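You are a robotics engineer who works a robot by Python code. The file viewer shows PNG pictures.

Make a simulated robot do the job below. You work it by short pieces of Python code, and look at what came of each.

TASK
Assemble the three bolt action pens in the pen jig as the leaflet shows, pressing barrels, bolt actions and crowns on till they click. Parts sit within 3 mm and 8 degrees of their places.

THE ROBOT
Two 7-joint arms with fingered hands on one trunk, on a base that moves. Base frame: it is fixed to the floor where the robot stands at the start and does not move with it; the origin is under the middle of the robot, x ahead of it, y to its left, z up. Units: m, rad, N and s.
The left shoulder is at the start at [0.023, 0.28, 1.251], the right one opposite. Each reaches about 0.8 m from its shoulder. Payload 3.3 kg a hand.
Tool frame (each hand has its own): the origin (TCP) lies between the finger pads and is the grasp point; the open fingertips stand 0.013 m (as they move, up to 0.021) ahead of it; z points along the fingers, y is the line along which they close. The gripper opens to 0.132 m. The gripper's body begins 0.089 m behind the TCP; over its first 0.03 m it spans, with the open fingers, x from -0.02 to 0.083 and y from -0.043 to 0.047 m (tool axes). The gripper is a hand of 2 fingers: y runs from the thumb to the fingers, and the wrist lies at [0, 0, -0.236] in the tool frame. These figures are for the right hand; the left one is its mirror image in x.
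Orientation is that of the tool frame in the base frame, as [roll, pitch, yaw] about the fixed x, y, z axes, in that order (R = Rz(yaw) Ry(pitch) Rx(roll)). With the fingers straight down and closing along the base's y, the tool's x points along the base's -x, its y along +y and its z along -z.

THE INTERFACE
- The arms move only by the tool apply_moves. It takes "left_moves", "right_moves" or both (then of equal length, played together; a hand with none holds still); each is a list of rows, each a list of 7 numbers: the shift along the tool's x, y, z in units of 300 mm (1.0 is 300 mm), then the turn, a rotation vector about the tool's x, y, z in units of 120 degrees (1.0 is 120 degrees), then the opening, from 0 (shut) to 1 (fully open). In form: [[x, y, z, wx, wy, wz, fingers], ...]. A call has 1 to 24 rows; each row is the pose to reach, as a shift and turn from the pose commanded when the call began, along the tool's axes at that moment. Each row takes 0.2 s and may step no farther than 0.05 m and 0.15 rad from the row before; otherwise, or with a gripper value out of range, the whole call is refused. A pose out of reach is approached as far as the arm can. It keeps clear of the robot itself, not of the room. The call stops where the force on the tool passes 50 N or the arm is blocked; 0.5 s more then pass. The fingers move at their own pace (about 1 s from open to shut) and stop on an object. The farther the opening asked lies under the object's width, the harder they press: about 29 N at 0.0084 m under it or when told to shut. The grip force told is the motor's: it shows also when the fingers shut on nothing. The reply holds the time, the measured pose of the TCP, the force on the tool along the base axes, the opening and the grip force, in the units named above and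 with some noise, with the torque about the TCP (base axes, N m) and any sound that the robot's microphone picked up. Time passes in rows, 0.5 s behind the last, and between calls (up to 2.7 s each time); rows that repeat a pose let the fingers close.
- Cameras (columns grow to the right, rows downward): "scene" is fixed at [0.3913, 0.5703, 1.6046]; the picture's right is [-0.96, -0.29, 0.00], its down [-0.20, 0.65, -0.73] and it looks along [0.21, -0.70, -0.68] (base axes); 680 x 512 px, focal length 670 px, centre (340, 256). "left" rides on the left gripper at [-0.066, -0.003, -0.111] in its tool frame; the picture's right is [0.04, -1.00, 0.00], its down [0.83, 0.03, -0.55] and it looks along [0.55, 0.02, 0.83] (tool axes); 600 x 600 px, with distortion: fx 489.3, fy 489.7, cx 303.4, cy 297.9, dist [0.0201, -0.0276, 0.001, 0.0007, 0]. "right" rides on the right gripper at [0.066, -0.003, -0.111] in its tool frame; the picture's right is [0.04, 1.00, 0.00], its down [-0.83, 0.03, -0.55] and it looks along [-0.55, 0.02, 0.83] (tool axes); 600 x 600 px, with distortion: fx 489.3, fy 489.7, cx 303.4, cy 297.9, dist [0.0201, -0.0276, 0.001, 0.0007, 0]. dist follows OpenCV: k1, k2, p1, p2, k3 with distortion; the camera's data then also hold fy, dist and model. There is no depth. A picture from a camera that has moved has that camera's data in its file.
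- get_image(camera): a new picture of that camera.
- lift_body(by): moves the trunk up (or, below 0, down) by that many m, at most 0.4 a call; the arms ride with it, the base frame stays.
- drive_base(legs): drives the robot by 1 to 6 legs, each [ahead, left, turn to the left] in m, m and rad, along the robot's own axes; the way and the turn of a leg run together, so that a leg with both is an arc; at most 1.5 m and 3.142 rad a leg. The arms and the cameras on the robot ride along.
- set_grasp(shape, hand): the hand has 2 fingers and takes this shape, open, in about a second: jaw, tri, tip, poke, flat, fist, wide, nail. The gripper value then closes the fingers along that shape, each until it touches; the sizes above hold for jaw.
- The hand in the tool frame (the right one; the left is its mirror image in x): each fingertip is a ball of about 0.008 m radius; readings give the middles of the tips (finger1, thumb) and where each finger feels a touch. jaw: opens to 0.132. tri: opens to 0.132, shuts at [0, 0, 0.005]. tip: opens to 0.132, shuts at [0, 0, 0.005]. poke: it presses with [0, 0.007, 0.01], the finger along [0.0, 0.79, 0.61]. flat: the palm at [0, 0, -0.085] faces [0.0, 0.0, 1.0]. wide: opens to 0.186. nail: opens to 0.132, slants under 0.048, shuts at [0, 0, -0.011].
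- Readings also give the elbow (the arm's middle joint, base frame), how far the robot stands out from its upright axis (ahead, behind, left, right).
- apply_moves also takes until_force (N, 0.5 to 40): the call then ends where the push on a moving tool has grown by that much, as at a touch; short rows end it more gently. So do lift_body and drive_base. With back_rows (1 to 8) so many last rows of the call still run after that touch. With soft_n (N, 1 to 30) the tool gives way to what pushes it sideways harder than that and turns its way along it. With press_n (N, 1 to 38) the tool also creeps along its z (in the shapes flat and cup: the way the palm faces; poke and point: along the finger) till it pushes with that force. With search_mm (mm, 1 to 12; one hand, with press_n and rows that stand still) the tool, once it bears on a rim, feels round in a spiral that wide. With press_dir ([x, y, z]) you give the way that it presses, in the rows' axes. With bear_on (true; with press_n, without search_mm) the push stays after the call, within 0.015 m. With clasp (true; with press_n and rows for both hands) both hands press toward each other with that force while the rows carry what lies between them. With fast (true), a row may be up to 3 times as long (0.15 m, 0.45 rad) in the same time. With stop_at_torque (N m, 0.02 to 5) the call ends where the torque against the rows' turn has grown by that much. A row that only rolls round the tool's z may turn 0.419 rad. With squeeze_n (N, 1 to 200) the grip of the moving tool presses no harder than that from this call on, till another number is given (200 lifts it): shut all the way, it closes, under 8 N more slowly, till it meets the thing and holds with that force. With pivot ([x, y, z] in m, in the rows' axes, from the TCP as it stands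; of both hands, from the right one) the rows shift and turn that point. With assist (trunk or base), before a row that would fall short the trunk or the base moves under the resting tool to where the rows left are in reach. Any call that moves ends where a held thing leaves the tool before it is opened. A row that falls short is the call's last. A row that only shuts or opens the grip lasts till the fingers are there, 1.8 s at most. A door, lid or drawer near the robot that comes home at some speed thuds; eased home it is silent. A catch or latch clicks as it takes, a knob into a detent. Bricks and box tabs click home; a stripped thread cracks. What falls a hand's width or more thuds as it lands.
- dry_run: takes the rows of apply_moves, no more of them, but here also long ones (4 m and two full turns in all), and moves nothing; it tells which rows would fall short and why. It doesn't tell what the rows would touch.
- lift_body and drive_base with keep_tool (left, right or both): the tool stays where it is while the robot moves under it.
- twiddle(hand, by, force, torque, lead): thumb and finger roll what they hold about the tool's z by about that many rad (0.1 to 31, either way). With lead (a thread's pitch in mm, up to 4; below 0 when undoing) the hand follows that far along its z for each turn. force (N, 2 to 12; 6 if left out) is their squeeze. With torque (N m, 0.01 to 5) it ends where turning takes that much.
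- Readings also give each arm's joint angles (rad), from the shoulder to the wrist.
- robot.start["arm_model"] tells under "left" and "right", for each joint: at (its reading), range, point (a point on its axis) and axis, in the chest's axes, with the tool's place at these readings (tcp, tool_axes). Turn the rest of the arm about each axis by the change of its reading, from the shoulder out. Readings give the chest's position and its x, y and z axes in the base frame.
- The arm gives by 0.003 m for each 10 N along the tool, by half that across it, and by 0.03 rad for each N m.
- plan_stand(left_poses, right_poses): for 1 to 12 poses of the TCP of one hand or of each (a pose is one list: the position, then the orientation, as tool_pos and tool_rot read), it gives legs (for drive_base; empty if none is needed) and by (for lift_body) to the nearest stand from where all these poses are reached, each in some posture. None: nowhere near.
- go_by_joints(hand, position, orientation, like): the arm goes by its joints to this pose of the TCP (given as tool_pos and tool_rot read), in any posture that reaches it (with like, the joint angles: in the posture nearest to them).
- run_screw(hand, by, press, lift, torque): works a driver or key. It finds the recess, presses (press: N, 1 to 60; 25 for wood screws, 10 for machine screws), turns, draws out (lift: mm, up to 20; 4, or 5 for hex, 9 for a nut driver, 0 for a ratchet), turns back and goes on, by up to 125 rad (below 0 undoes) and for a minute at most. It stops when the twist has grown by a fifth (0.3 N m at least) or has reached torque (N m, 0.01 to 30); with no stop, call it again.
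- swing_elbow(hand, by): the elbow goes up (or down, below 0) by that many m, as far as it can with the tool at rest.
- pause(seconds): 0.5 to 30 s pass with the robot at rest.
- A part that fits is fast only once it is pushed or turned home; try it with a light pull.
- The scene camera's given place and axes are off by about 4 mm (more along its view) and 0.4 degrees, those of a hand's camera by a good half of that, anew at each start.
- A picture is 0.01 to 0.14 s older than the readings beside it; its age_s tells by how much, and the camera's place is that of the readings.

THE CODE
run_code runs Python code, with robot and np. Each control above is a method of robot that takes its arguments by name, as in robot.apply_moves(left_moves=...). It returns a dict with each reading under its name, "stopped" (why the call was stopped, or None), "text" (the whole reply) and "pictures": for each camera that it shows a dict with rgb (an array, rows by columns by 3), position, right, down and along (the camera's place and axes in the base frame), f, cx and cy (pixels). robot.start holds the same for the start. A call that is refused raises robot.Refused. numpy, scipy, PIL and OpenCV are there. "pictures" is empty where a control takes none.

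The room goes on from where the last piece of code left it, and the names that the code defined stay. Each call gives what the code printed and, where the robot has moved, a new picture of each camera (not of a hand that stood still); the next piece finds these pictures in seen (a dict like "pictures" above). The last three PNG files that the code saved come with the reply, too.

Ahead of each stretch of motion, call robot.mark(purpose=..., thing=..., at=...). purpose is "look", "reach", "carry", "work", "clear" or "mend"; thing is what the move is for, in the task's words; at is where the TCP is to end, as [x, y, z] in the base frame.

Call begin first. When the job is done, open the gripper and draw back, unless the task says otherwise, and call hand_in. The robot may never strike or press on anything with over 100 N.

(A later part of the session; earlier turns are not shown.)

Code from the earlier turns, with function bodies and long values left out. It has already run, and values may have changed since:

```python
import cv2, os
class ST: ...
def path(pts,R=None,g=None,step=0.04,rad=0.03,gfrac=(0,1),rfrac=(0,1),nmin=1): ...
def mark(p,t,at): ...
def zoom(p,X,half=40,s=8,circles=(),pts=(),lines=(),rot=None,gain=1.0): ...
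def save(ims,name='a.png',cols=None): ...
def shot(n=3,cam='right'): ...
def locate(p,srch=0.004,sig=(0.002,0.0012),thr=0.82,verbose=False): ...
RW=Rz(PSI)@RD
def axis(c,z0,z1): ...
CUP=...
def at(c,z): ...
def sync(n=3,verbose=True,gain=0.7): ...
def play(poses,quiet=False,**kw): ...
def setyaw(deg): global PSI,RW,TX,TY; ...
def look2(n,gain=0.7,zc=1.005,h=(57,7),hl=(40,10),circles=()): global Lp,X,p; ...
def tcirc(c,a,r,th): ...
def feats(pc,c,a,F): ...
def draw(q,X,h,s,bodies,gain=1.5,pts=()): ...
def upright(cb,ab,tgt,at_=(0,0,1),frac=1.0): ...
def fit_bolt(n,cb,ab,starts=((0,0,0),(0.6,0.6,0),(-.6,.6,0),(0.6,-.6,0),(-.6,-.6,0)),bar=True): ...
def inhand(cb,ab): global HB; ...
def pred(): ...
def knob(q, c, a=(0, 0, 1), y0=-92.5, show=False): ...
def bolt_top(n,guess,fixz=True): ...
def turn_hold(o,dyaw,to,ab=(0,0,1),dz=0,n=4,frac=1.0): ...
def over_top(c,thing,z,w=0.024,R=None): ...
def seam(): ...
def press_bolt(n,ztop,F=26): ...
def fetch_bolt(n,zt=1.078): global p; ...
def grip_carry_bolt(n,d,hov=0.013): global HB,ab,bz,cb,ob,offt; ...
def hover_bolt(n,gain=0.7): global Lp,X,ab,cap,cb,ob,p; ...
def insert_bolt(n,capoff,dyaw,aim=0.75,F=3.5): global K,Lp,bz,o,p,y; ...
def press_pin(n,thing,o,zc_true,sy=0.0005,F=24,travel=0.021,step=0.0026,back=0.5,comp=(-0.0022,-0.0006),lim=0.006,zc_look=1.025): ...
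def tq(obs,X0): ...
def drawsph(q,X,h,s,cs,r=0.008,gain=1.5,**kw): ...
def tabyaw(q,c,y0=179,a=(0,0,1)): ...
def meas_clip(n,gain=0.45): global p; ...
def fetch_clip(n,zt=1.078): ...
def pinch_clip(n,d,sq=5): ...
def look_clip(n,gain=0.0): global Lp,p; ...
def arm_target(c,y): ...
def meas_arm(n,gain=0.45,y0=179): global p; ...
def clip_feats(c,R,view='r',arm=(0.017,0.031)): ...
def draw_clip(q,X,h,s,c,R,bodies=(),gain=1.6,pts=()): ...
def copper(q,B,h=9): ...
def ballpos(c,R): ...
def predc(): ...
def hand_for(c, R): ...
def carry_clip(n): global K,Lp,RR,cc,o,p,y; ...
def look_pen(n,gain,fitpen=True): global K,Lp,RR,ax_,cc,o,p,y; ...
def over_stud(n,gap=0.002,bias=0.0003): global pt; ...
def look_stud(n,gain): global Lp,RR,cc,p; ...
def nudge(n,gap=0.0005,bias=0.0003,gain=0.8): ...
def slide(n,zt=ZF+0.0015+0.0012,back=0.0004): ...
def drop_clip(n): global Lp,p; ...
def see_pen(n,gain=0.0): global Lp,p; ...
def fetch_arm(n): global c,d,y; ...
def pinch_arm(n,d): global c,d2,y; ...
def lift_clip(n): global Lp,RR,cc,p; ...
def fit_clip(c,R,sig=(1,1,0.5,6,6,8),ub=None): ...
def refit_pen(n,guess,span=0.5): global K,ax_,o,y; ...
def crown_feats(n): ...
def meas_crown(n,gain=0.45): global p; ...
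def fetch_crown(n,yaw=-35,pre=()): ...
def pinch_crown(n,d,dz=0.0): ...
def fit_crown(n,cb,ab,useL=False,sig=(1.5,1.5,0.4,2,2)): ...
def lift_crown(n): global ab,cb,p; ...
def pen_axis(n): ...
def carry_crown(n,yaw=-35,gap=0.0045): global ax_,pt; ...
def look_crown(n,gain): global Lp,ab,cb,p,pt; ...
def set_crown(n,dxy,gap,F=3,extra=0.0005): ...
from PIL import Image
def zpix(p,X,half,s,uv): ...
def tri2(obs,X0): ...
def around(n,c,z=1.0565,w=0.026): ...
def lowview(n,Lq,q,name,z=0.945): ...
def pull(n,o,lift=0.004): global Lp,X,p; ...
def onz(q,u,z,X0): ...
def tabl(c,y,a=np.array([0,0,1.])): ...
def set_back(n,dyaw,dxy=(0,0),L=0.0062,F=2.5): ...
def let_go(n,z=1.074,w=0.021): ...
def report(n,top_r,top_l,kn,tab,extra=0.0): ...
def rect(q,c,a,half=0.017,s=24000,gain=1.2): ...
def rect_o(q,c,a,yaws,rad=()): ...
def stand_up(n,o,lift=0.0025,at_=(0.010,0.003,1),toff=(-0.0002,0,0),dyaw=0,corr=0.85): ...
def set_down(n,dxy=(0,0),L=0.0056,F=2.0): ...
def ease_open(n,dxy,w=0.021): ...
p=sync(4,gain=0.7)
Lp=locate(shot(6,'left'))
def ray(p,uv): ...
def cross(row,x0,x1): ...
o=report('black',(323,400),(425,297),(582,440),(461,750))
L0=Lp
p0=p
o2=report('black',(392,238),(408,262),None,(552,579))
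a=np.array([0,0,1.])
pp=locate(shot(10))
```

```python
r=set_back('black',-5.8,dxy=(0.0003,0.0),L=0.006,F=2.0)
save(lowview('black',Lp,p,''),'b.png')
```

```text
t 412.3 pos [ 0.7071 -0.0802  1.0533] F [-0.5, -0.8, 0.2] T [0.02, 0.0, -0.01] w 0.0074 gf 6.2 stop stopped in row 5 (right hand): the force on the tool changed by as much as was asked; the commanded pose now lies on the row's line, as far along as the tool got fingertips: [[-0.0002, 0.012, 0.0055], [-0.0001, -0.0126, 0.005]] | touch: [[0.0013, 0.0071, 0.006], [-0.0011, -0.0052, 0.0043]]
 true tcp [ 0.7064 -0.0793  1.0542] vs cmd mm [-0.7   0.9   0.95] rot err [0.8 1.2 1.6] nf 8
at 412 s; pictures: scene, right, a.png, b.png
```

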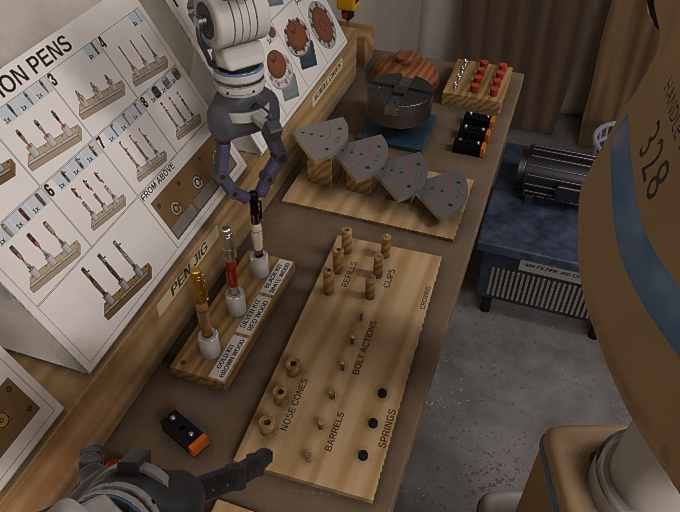

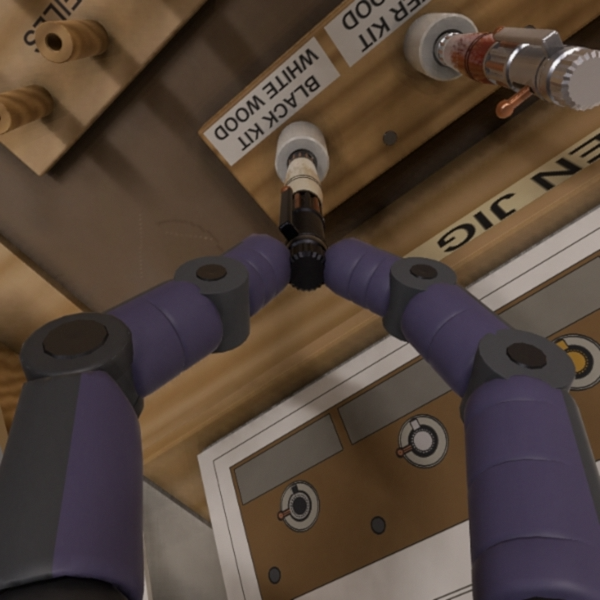

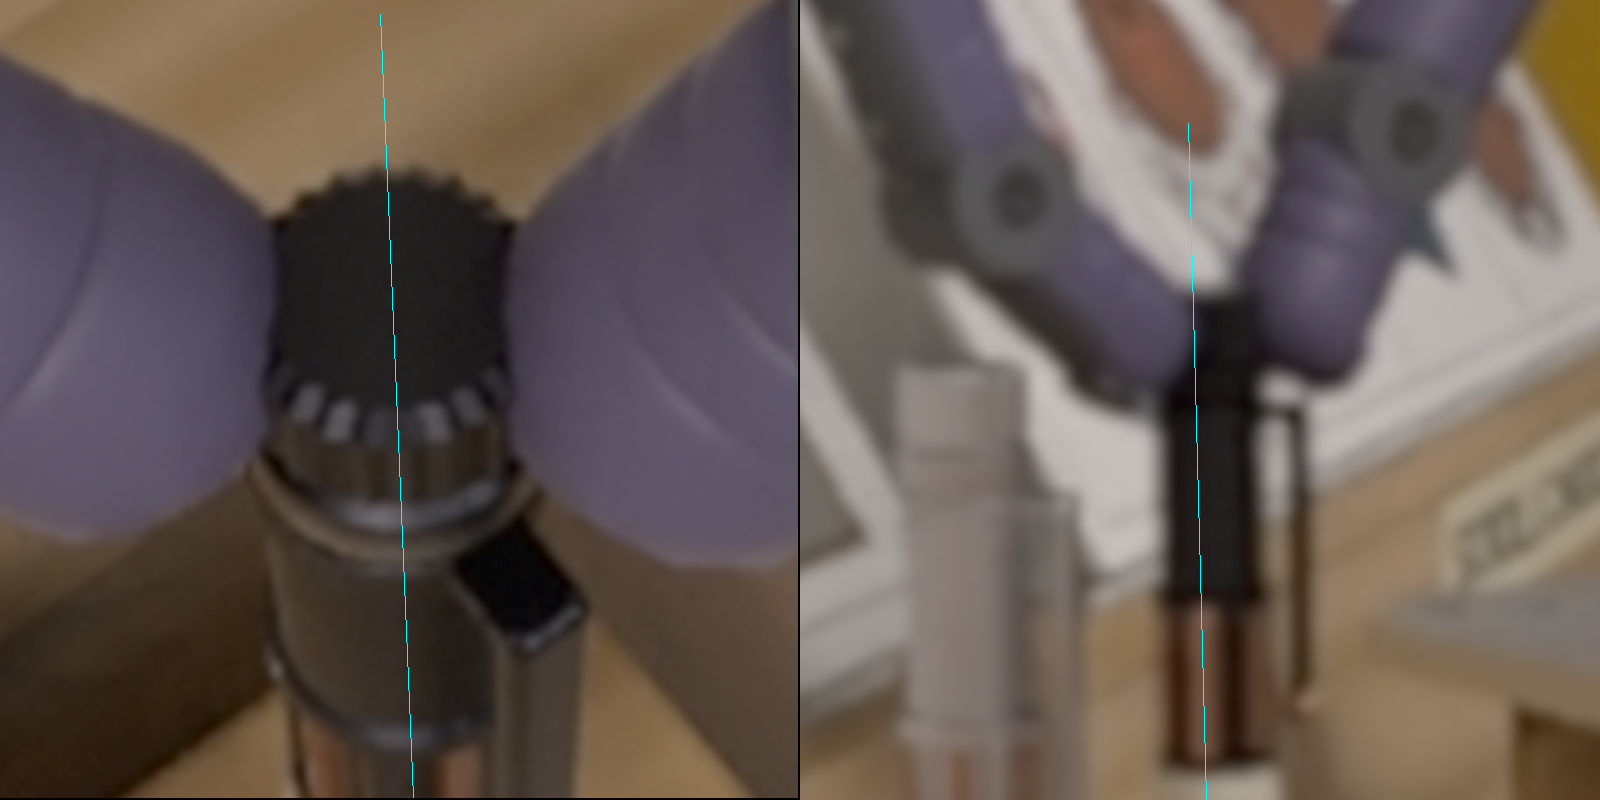

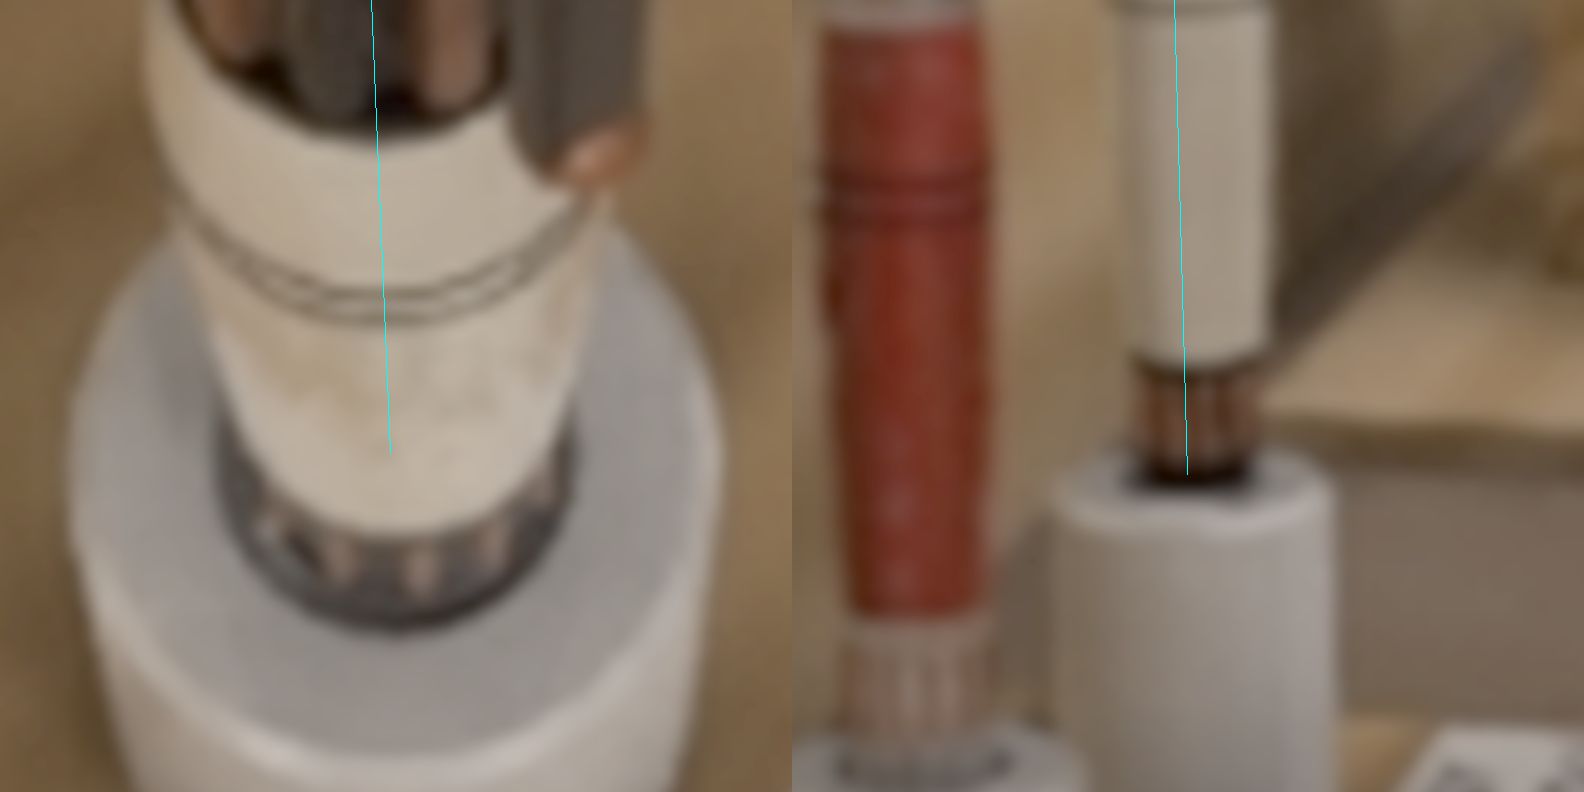

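```python
o2=report('black',(390,292),(412,294),None,(554,627))
e=np.array([0.0005,0.0001])-(o2-CUP['black'])[:2]; print(e*1e3)
r=ease_open('black',tuple(np.clip(e,-0.002,0.002)))
```

```text
top [ 0.7074 -0.0787  1.0518] off [-1.08  0.89] res [-0.12 -0.1   0.84  0.26]
tab r 11.04 yaw 175.3
[ 1.5757 -0.791 ]
t 413.0 pos [ 0.7082 -0.0811  1.0548] F [0.0, -0.3, 2.6] T [-0.01, 0.01, 0.0] w 0.0067 gf 2.7 stop None fingertips: [[-0.0002, 0.012, 0.0055], [-0.0001, -0.0126, 0.005]] | touch: [[0.0015, 0.0056, 0.0065], [-0.0005, -0.0059, 0.0065]]
t 413.9 pos [ 0.7071 -0.0804  1.0531] F [-0.7, 0.5, -0.6] T [0.02, -0.01, -0.04] w 0.0193 gf 0.0 stop None mean force: [0.24, 0.29, 0.77] | fingertips: [[0.0005, 0.018, 0.006], [-0.0004, -0.0207, 0.0049]]
 true tcp [ 0.708  -0.0796  1.0532] vs cmd mm [-0.35  0.98 -0.62] rot err [0.6 1.2 2.2] nf 8
at 414 s; pictures: scene, right, a.png, b.png
```

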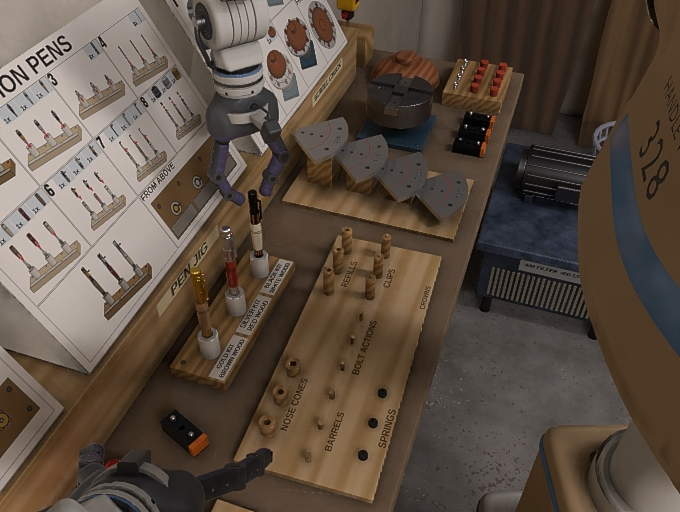

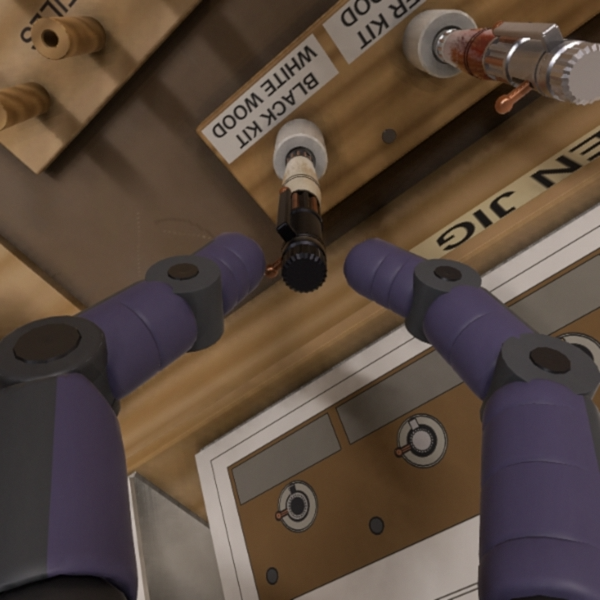

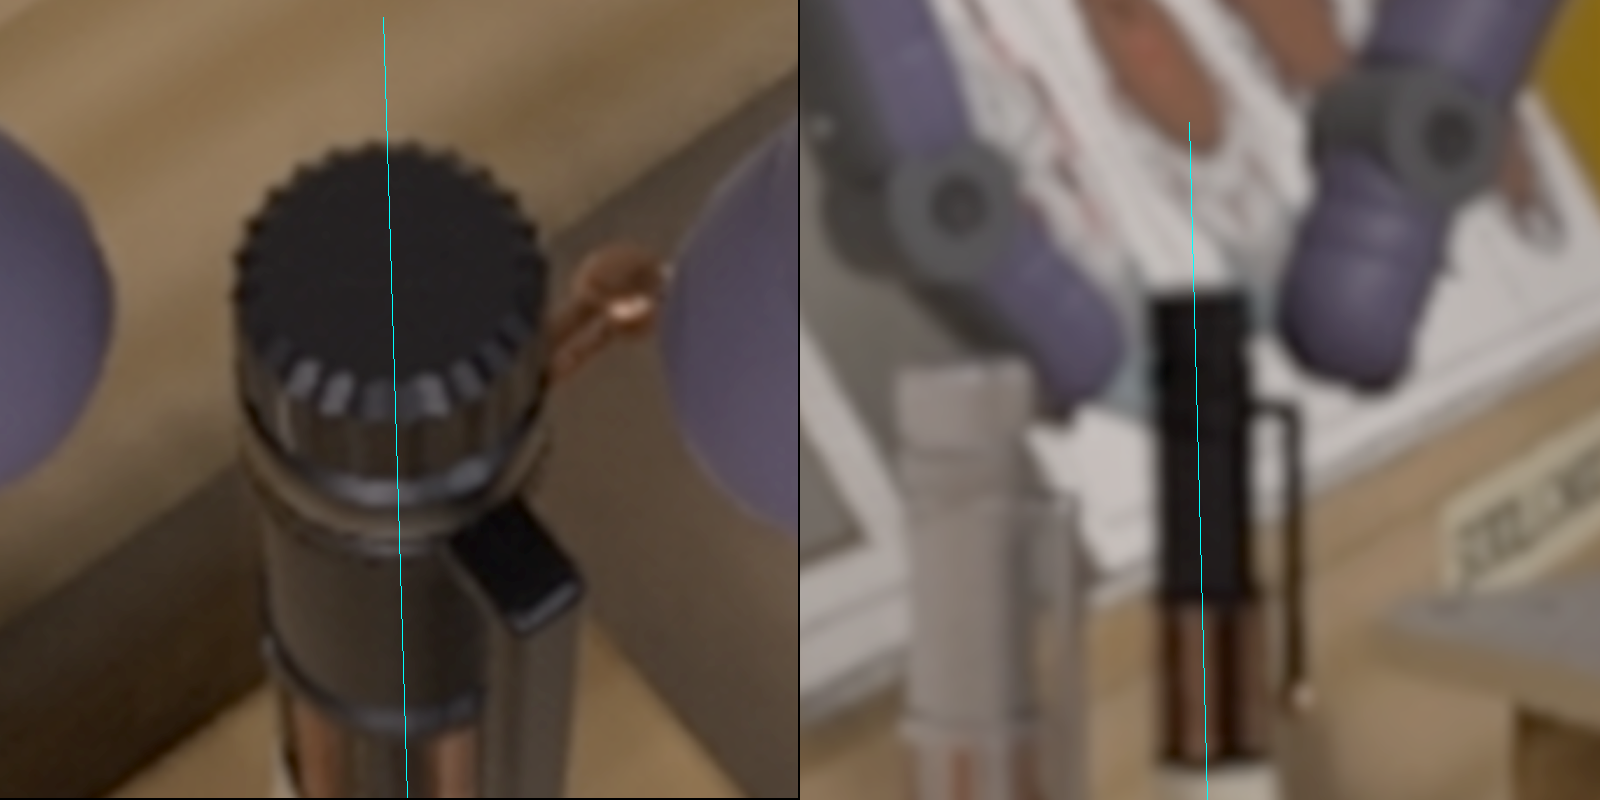

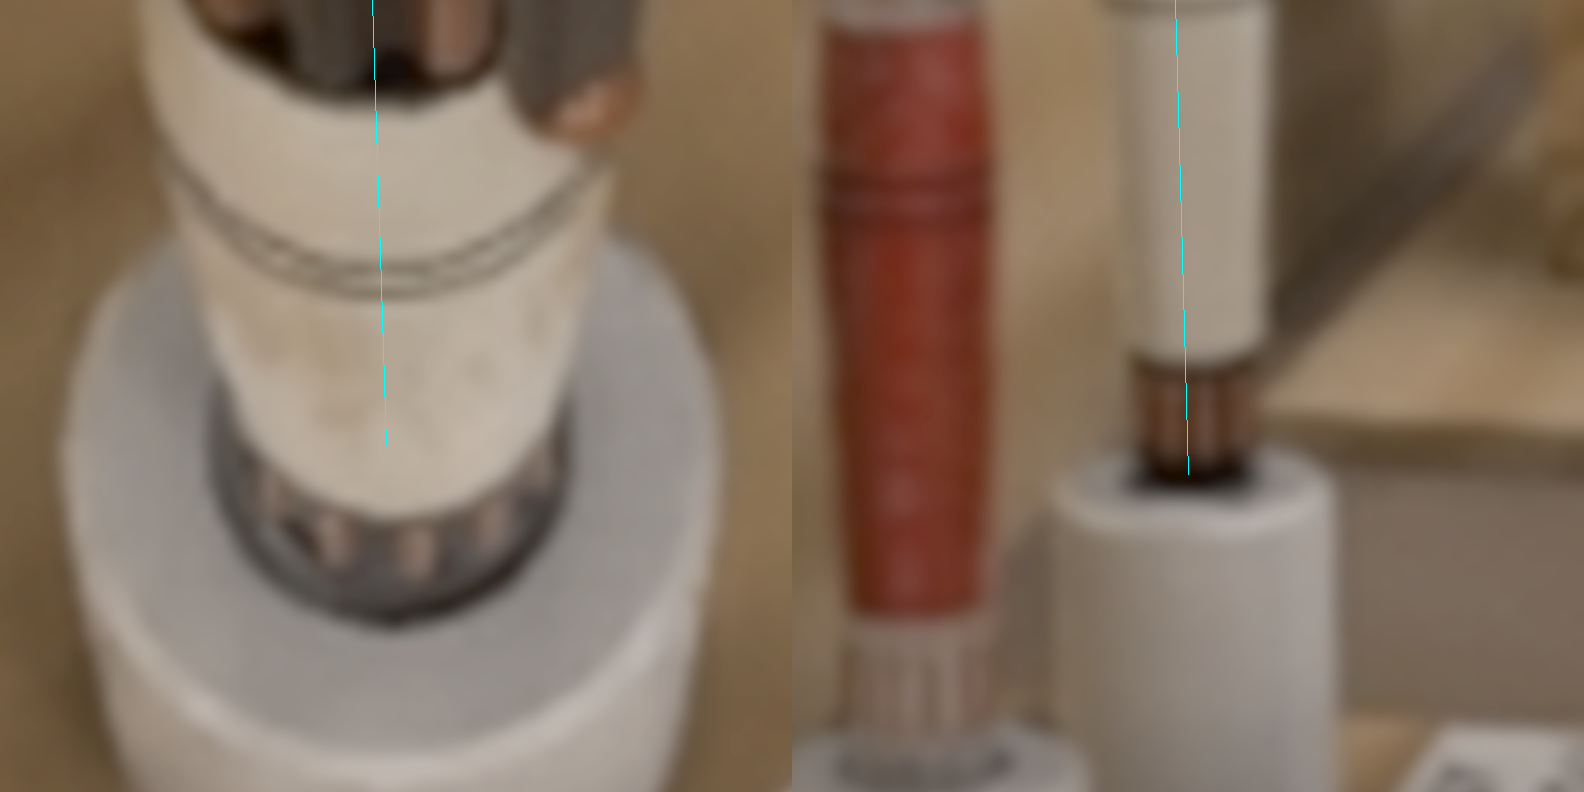

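```python
o=report('black',(391,266),(401,292),(620,288),(549,606))
c0=ST.cp.copy(); end=np.array([0.62,-0.03,1.16]); mark('clear','black pen',end)
setyaw(-20); g0=ST.g; R0=ST.cR.copy()
first=[(at(c0,1.058),R0,g0),(at(c0,1.067),R0,g0),(at(c0,1.08),R0,g0)]
cp_=ST.cp.copy(); ST.cp=at(c0,1.08)
rest=path([at(c0,1.115),end],R=RW,g=1.0,rad=0.03,step=0.025,nmin=7,gfrac=(0.25,1),rfrac=(0.1,1))
ST.cp=cp_
r=play(first+rest,squeeze_n=20)
p=sync(8,gain=0.7); Lp=locate(shot(8,'left')); sc=shot(6,'scene')
Y=at(CUP['silver'],1.0); LN=sum([axis(CUP[k],0.9365,1.06) for k in CUP],[])
save([zoom(Lp,Y,100,4,lines=LN,gain=1.4),zoom(sc,at(CUP['silver'],0.98),80,5,lines=LN,gain=1.4)],'a.png')
Image.fromarray(p['rgb'].astype(np.uint8)[::-1,::-1]).resize((1200,1200),Image.LANCZOS).save('b.png')
```

```text
top [ 0.7084 -0.0796  1.0517] off [-0.06 -0.02] res [-0.07 -0.06  0.5   0.15]
knob r 13.51 yaw 271.9
tab r 10.92 yaw 174.3
t 416.6 pos [ 0.6185 -0.0295  1.1595] F [0.8, -0.1, 0.8] T [-0.01, 0.0, 0.02] w 0.1214 gf 0.1 stop None fingertips: [[0.0003, 0.0738, 0.0052], [0.0007, -0.0721, 0.005]]
 true tcp [ 0.6198 -0.0296  1.1607] vs cmd mm [-0.18  0.42  0.65] rot err [-0.5  0.9 -0.4] nf 25
at 417 s; pictures: scene, right, a.png, b.png
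```

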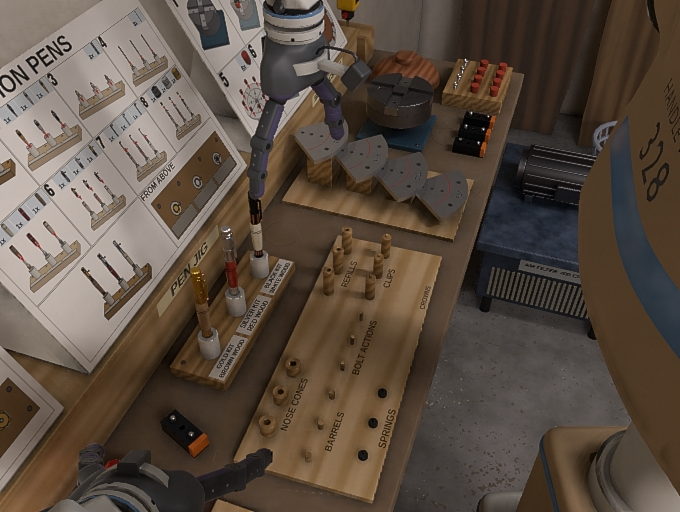

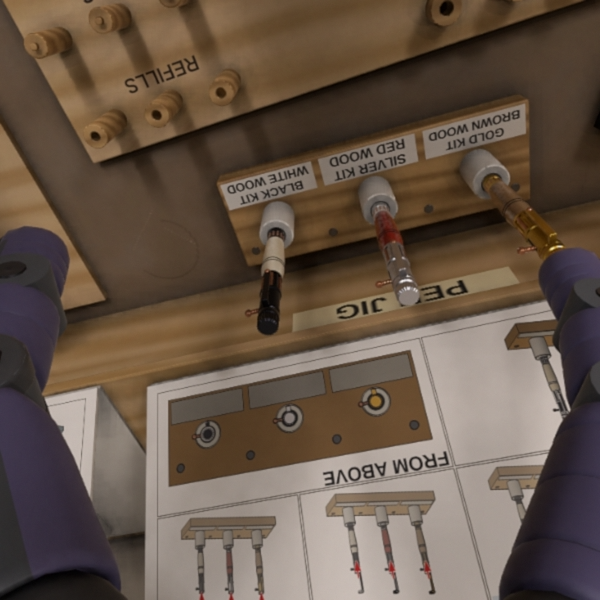

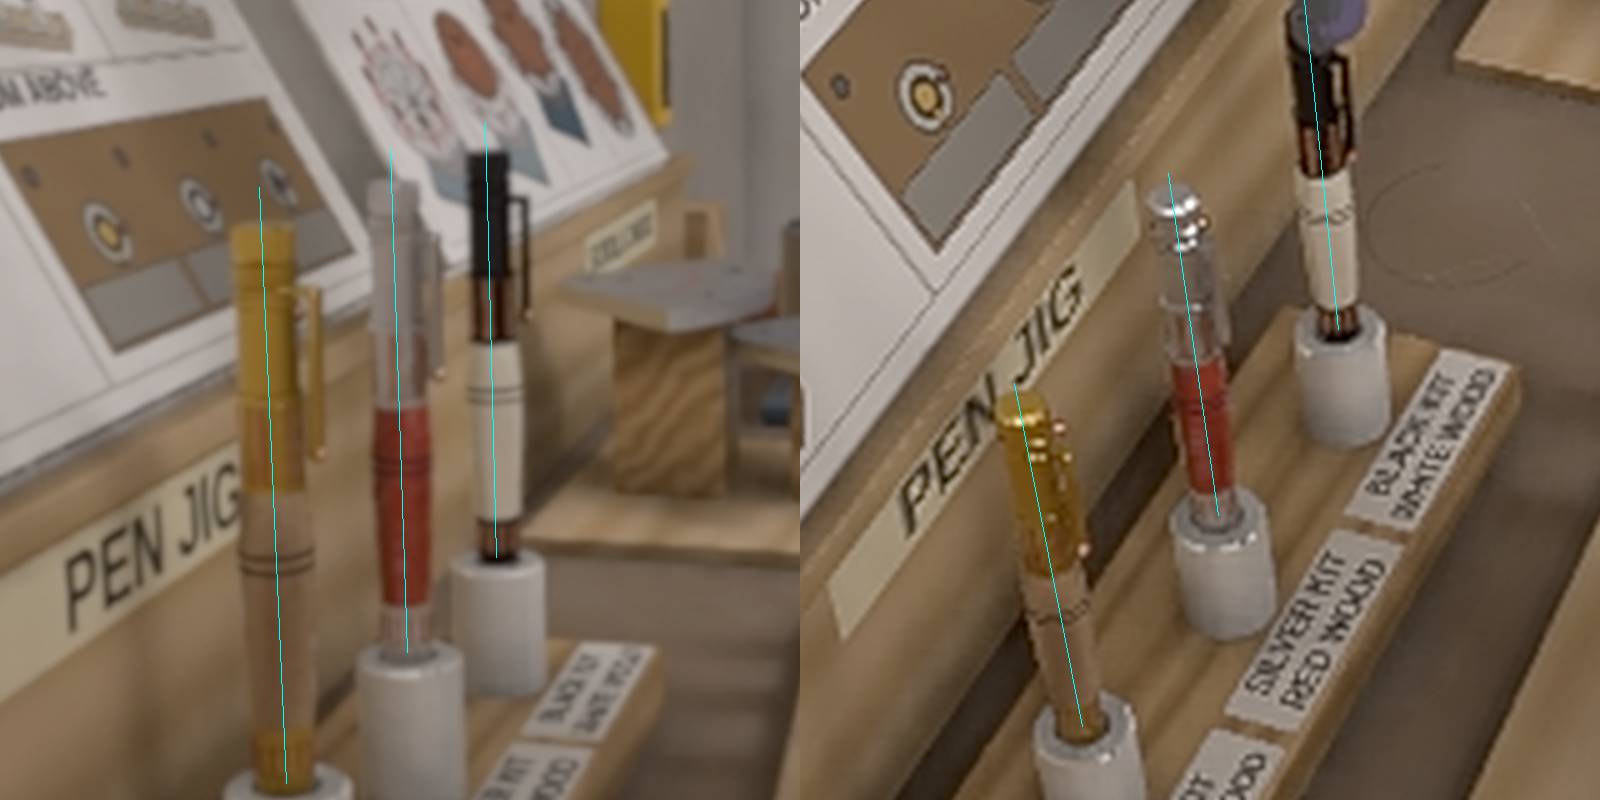

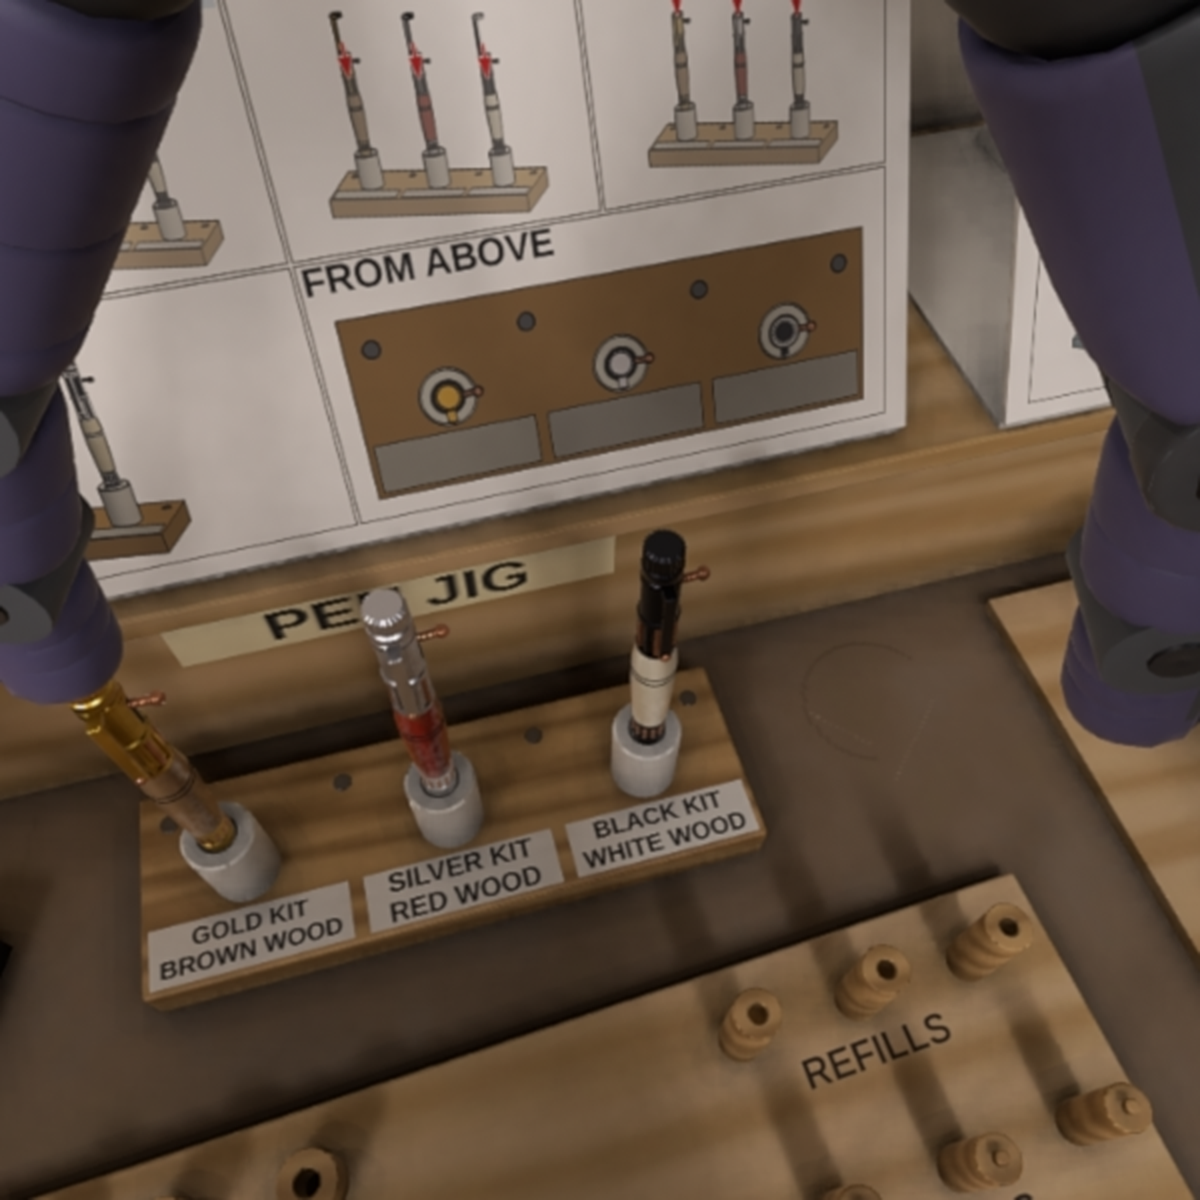

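```python
pp=locate(shot(16)); a=np.array([0,0,1.]); ims=[]
tops={'gold':np.array([0.7158,0.0797,1.0523]),'silver':at(CUP['silver']+np.array([0.0,0.0,0])[:len(CUP['silver'])],1.0523),'black':np.array([0.7084,-0.0796,1.0521])}
for k in ('gold','silver','black'):
    im=rect_o(pp,tops[k]-a*0.0196,a,[267.45],[0.0065,0.0135]); ims.append(cv2.resize(im,(600,600),interpolation=cv2.INTER_AREA))
save(ims,'a.png')
print(ST.r['right_width'],ST.r['left_width'])
```

```text
0.1214 0.1322
at 417 s; pictures: a.png
```

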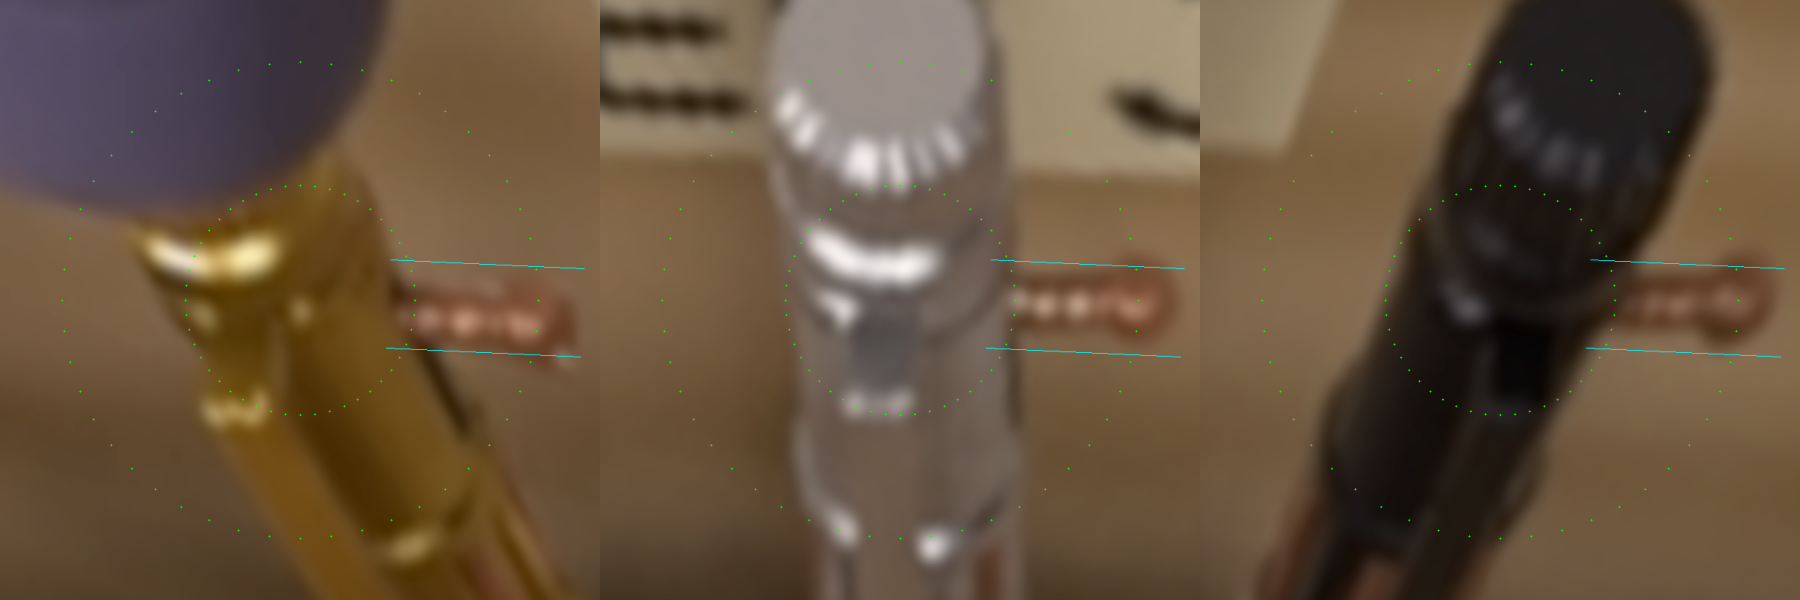

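Request:
hand_in()

```text
Handed in.
```

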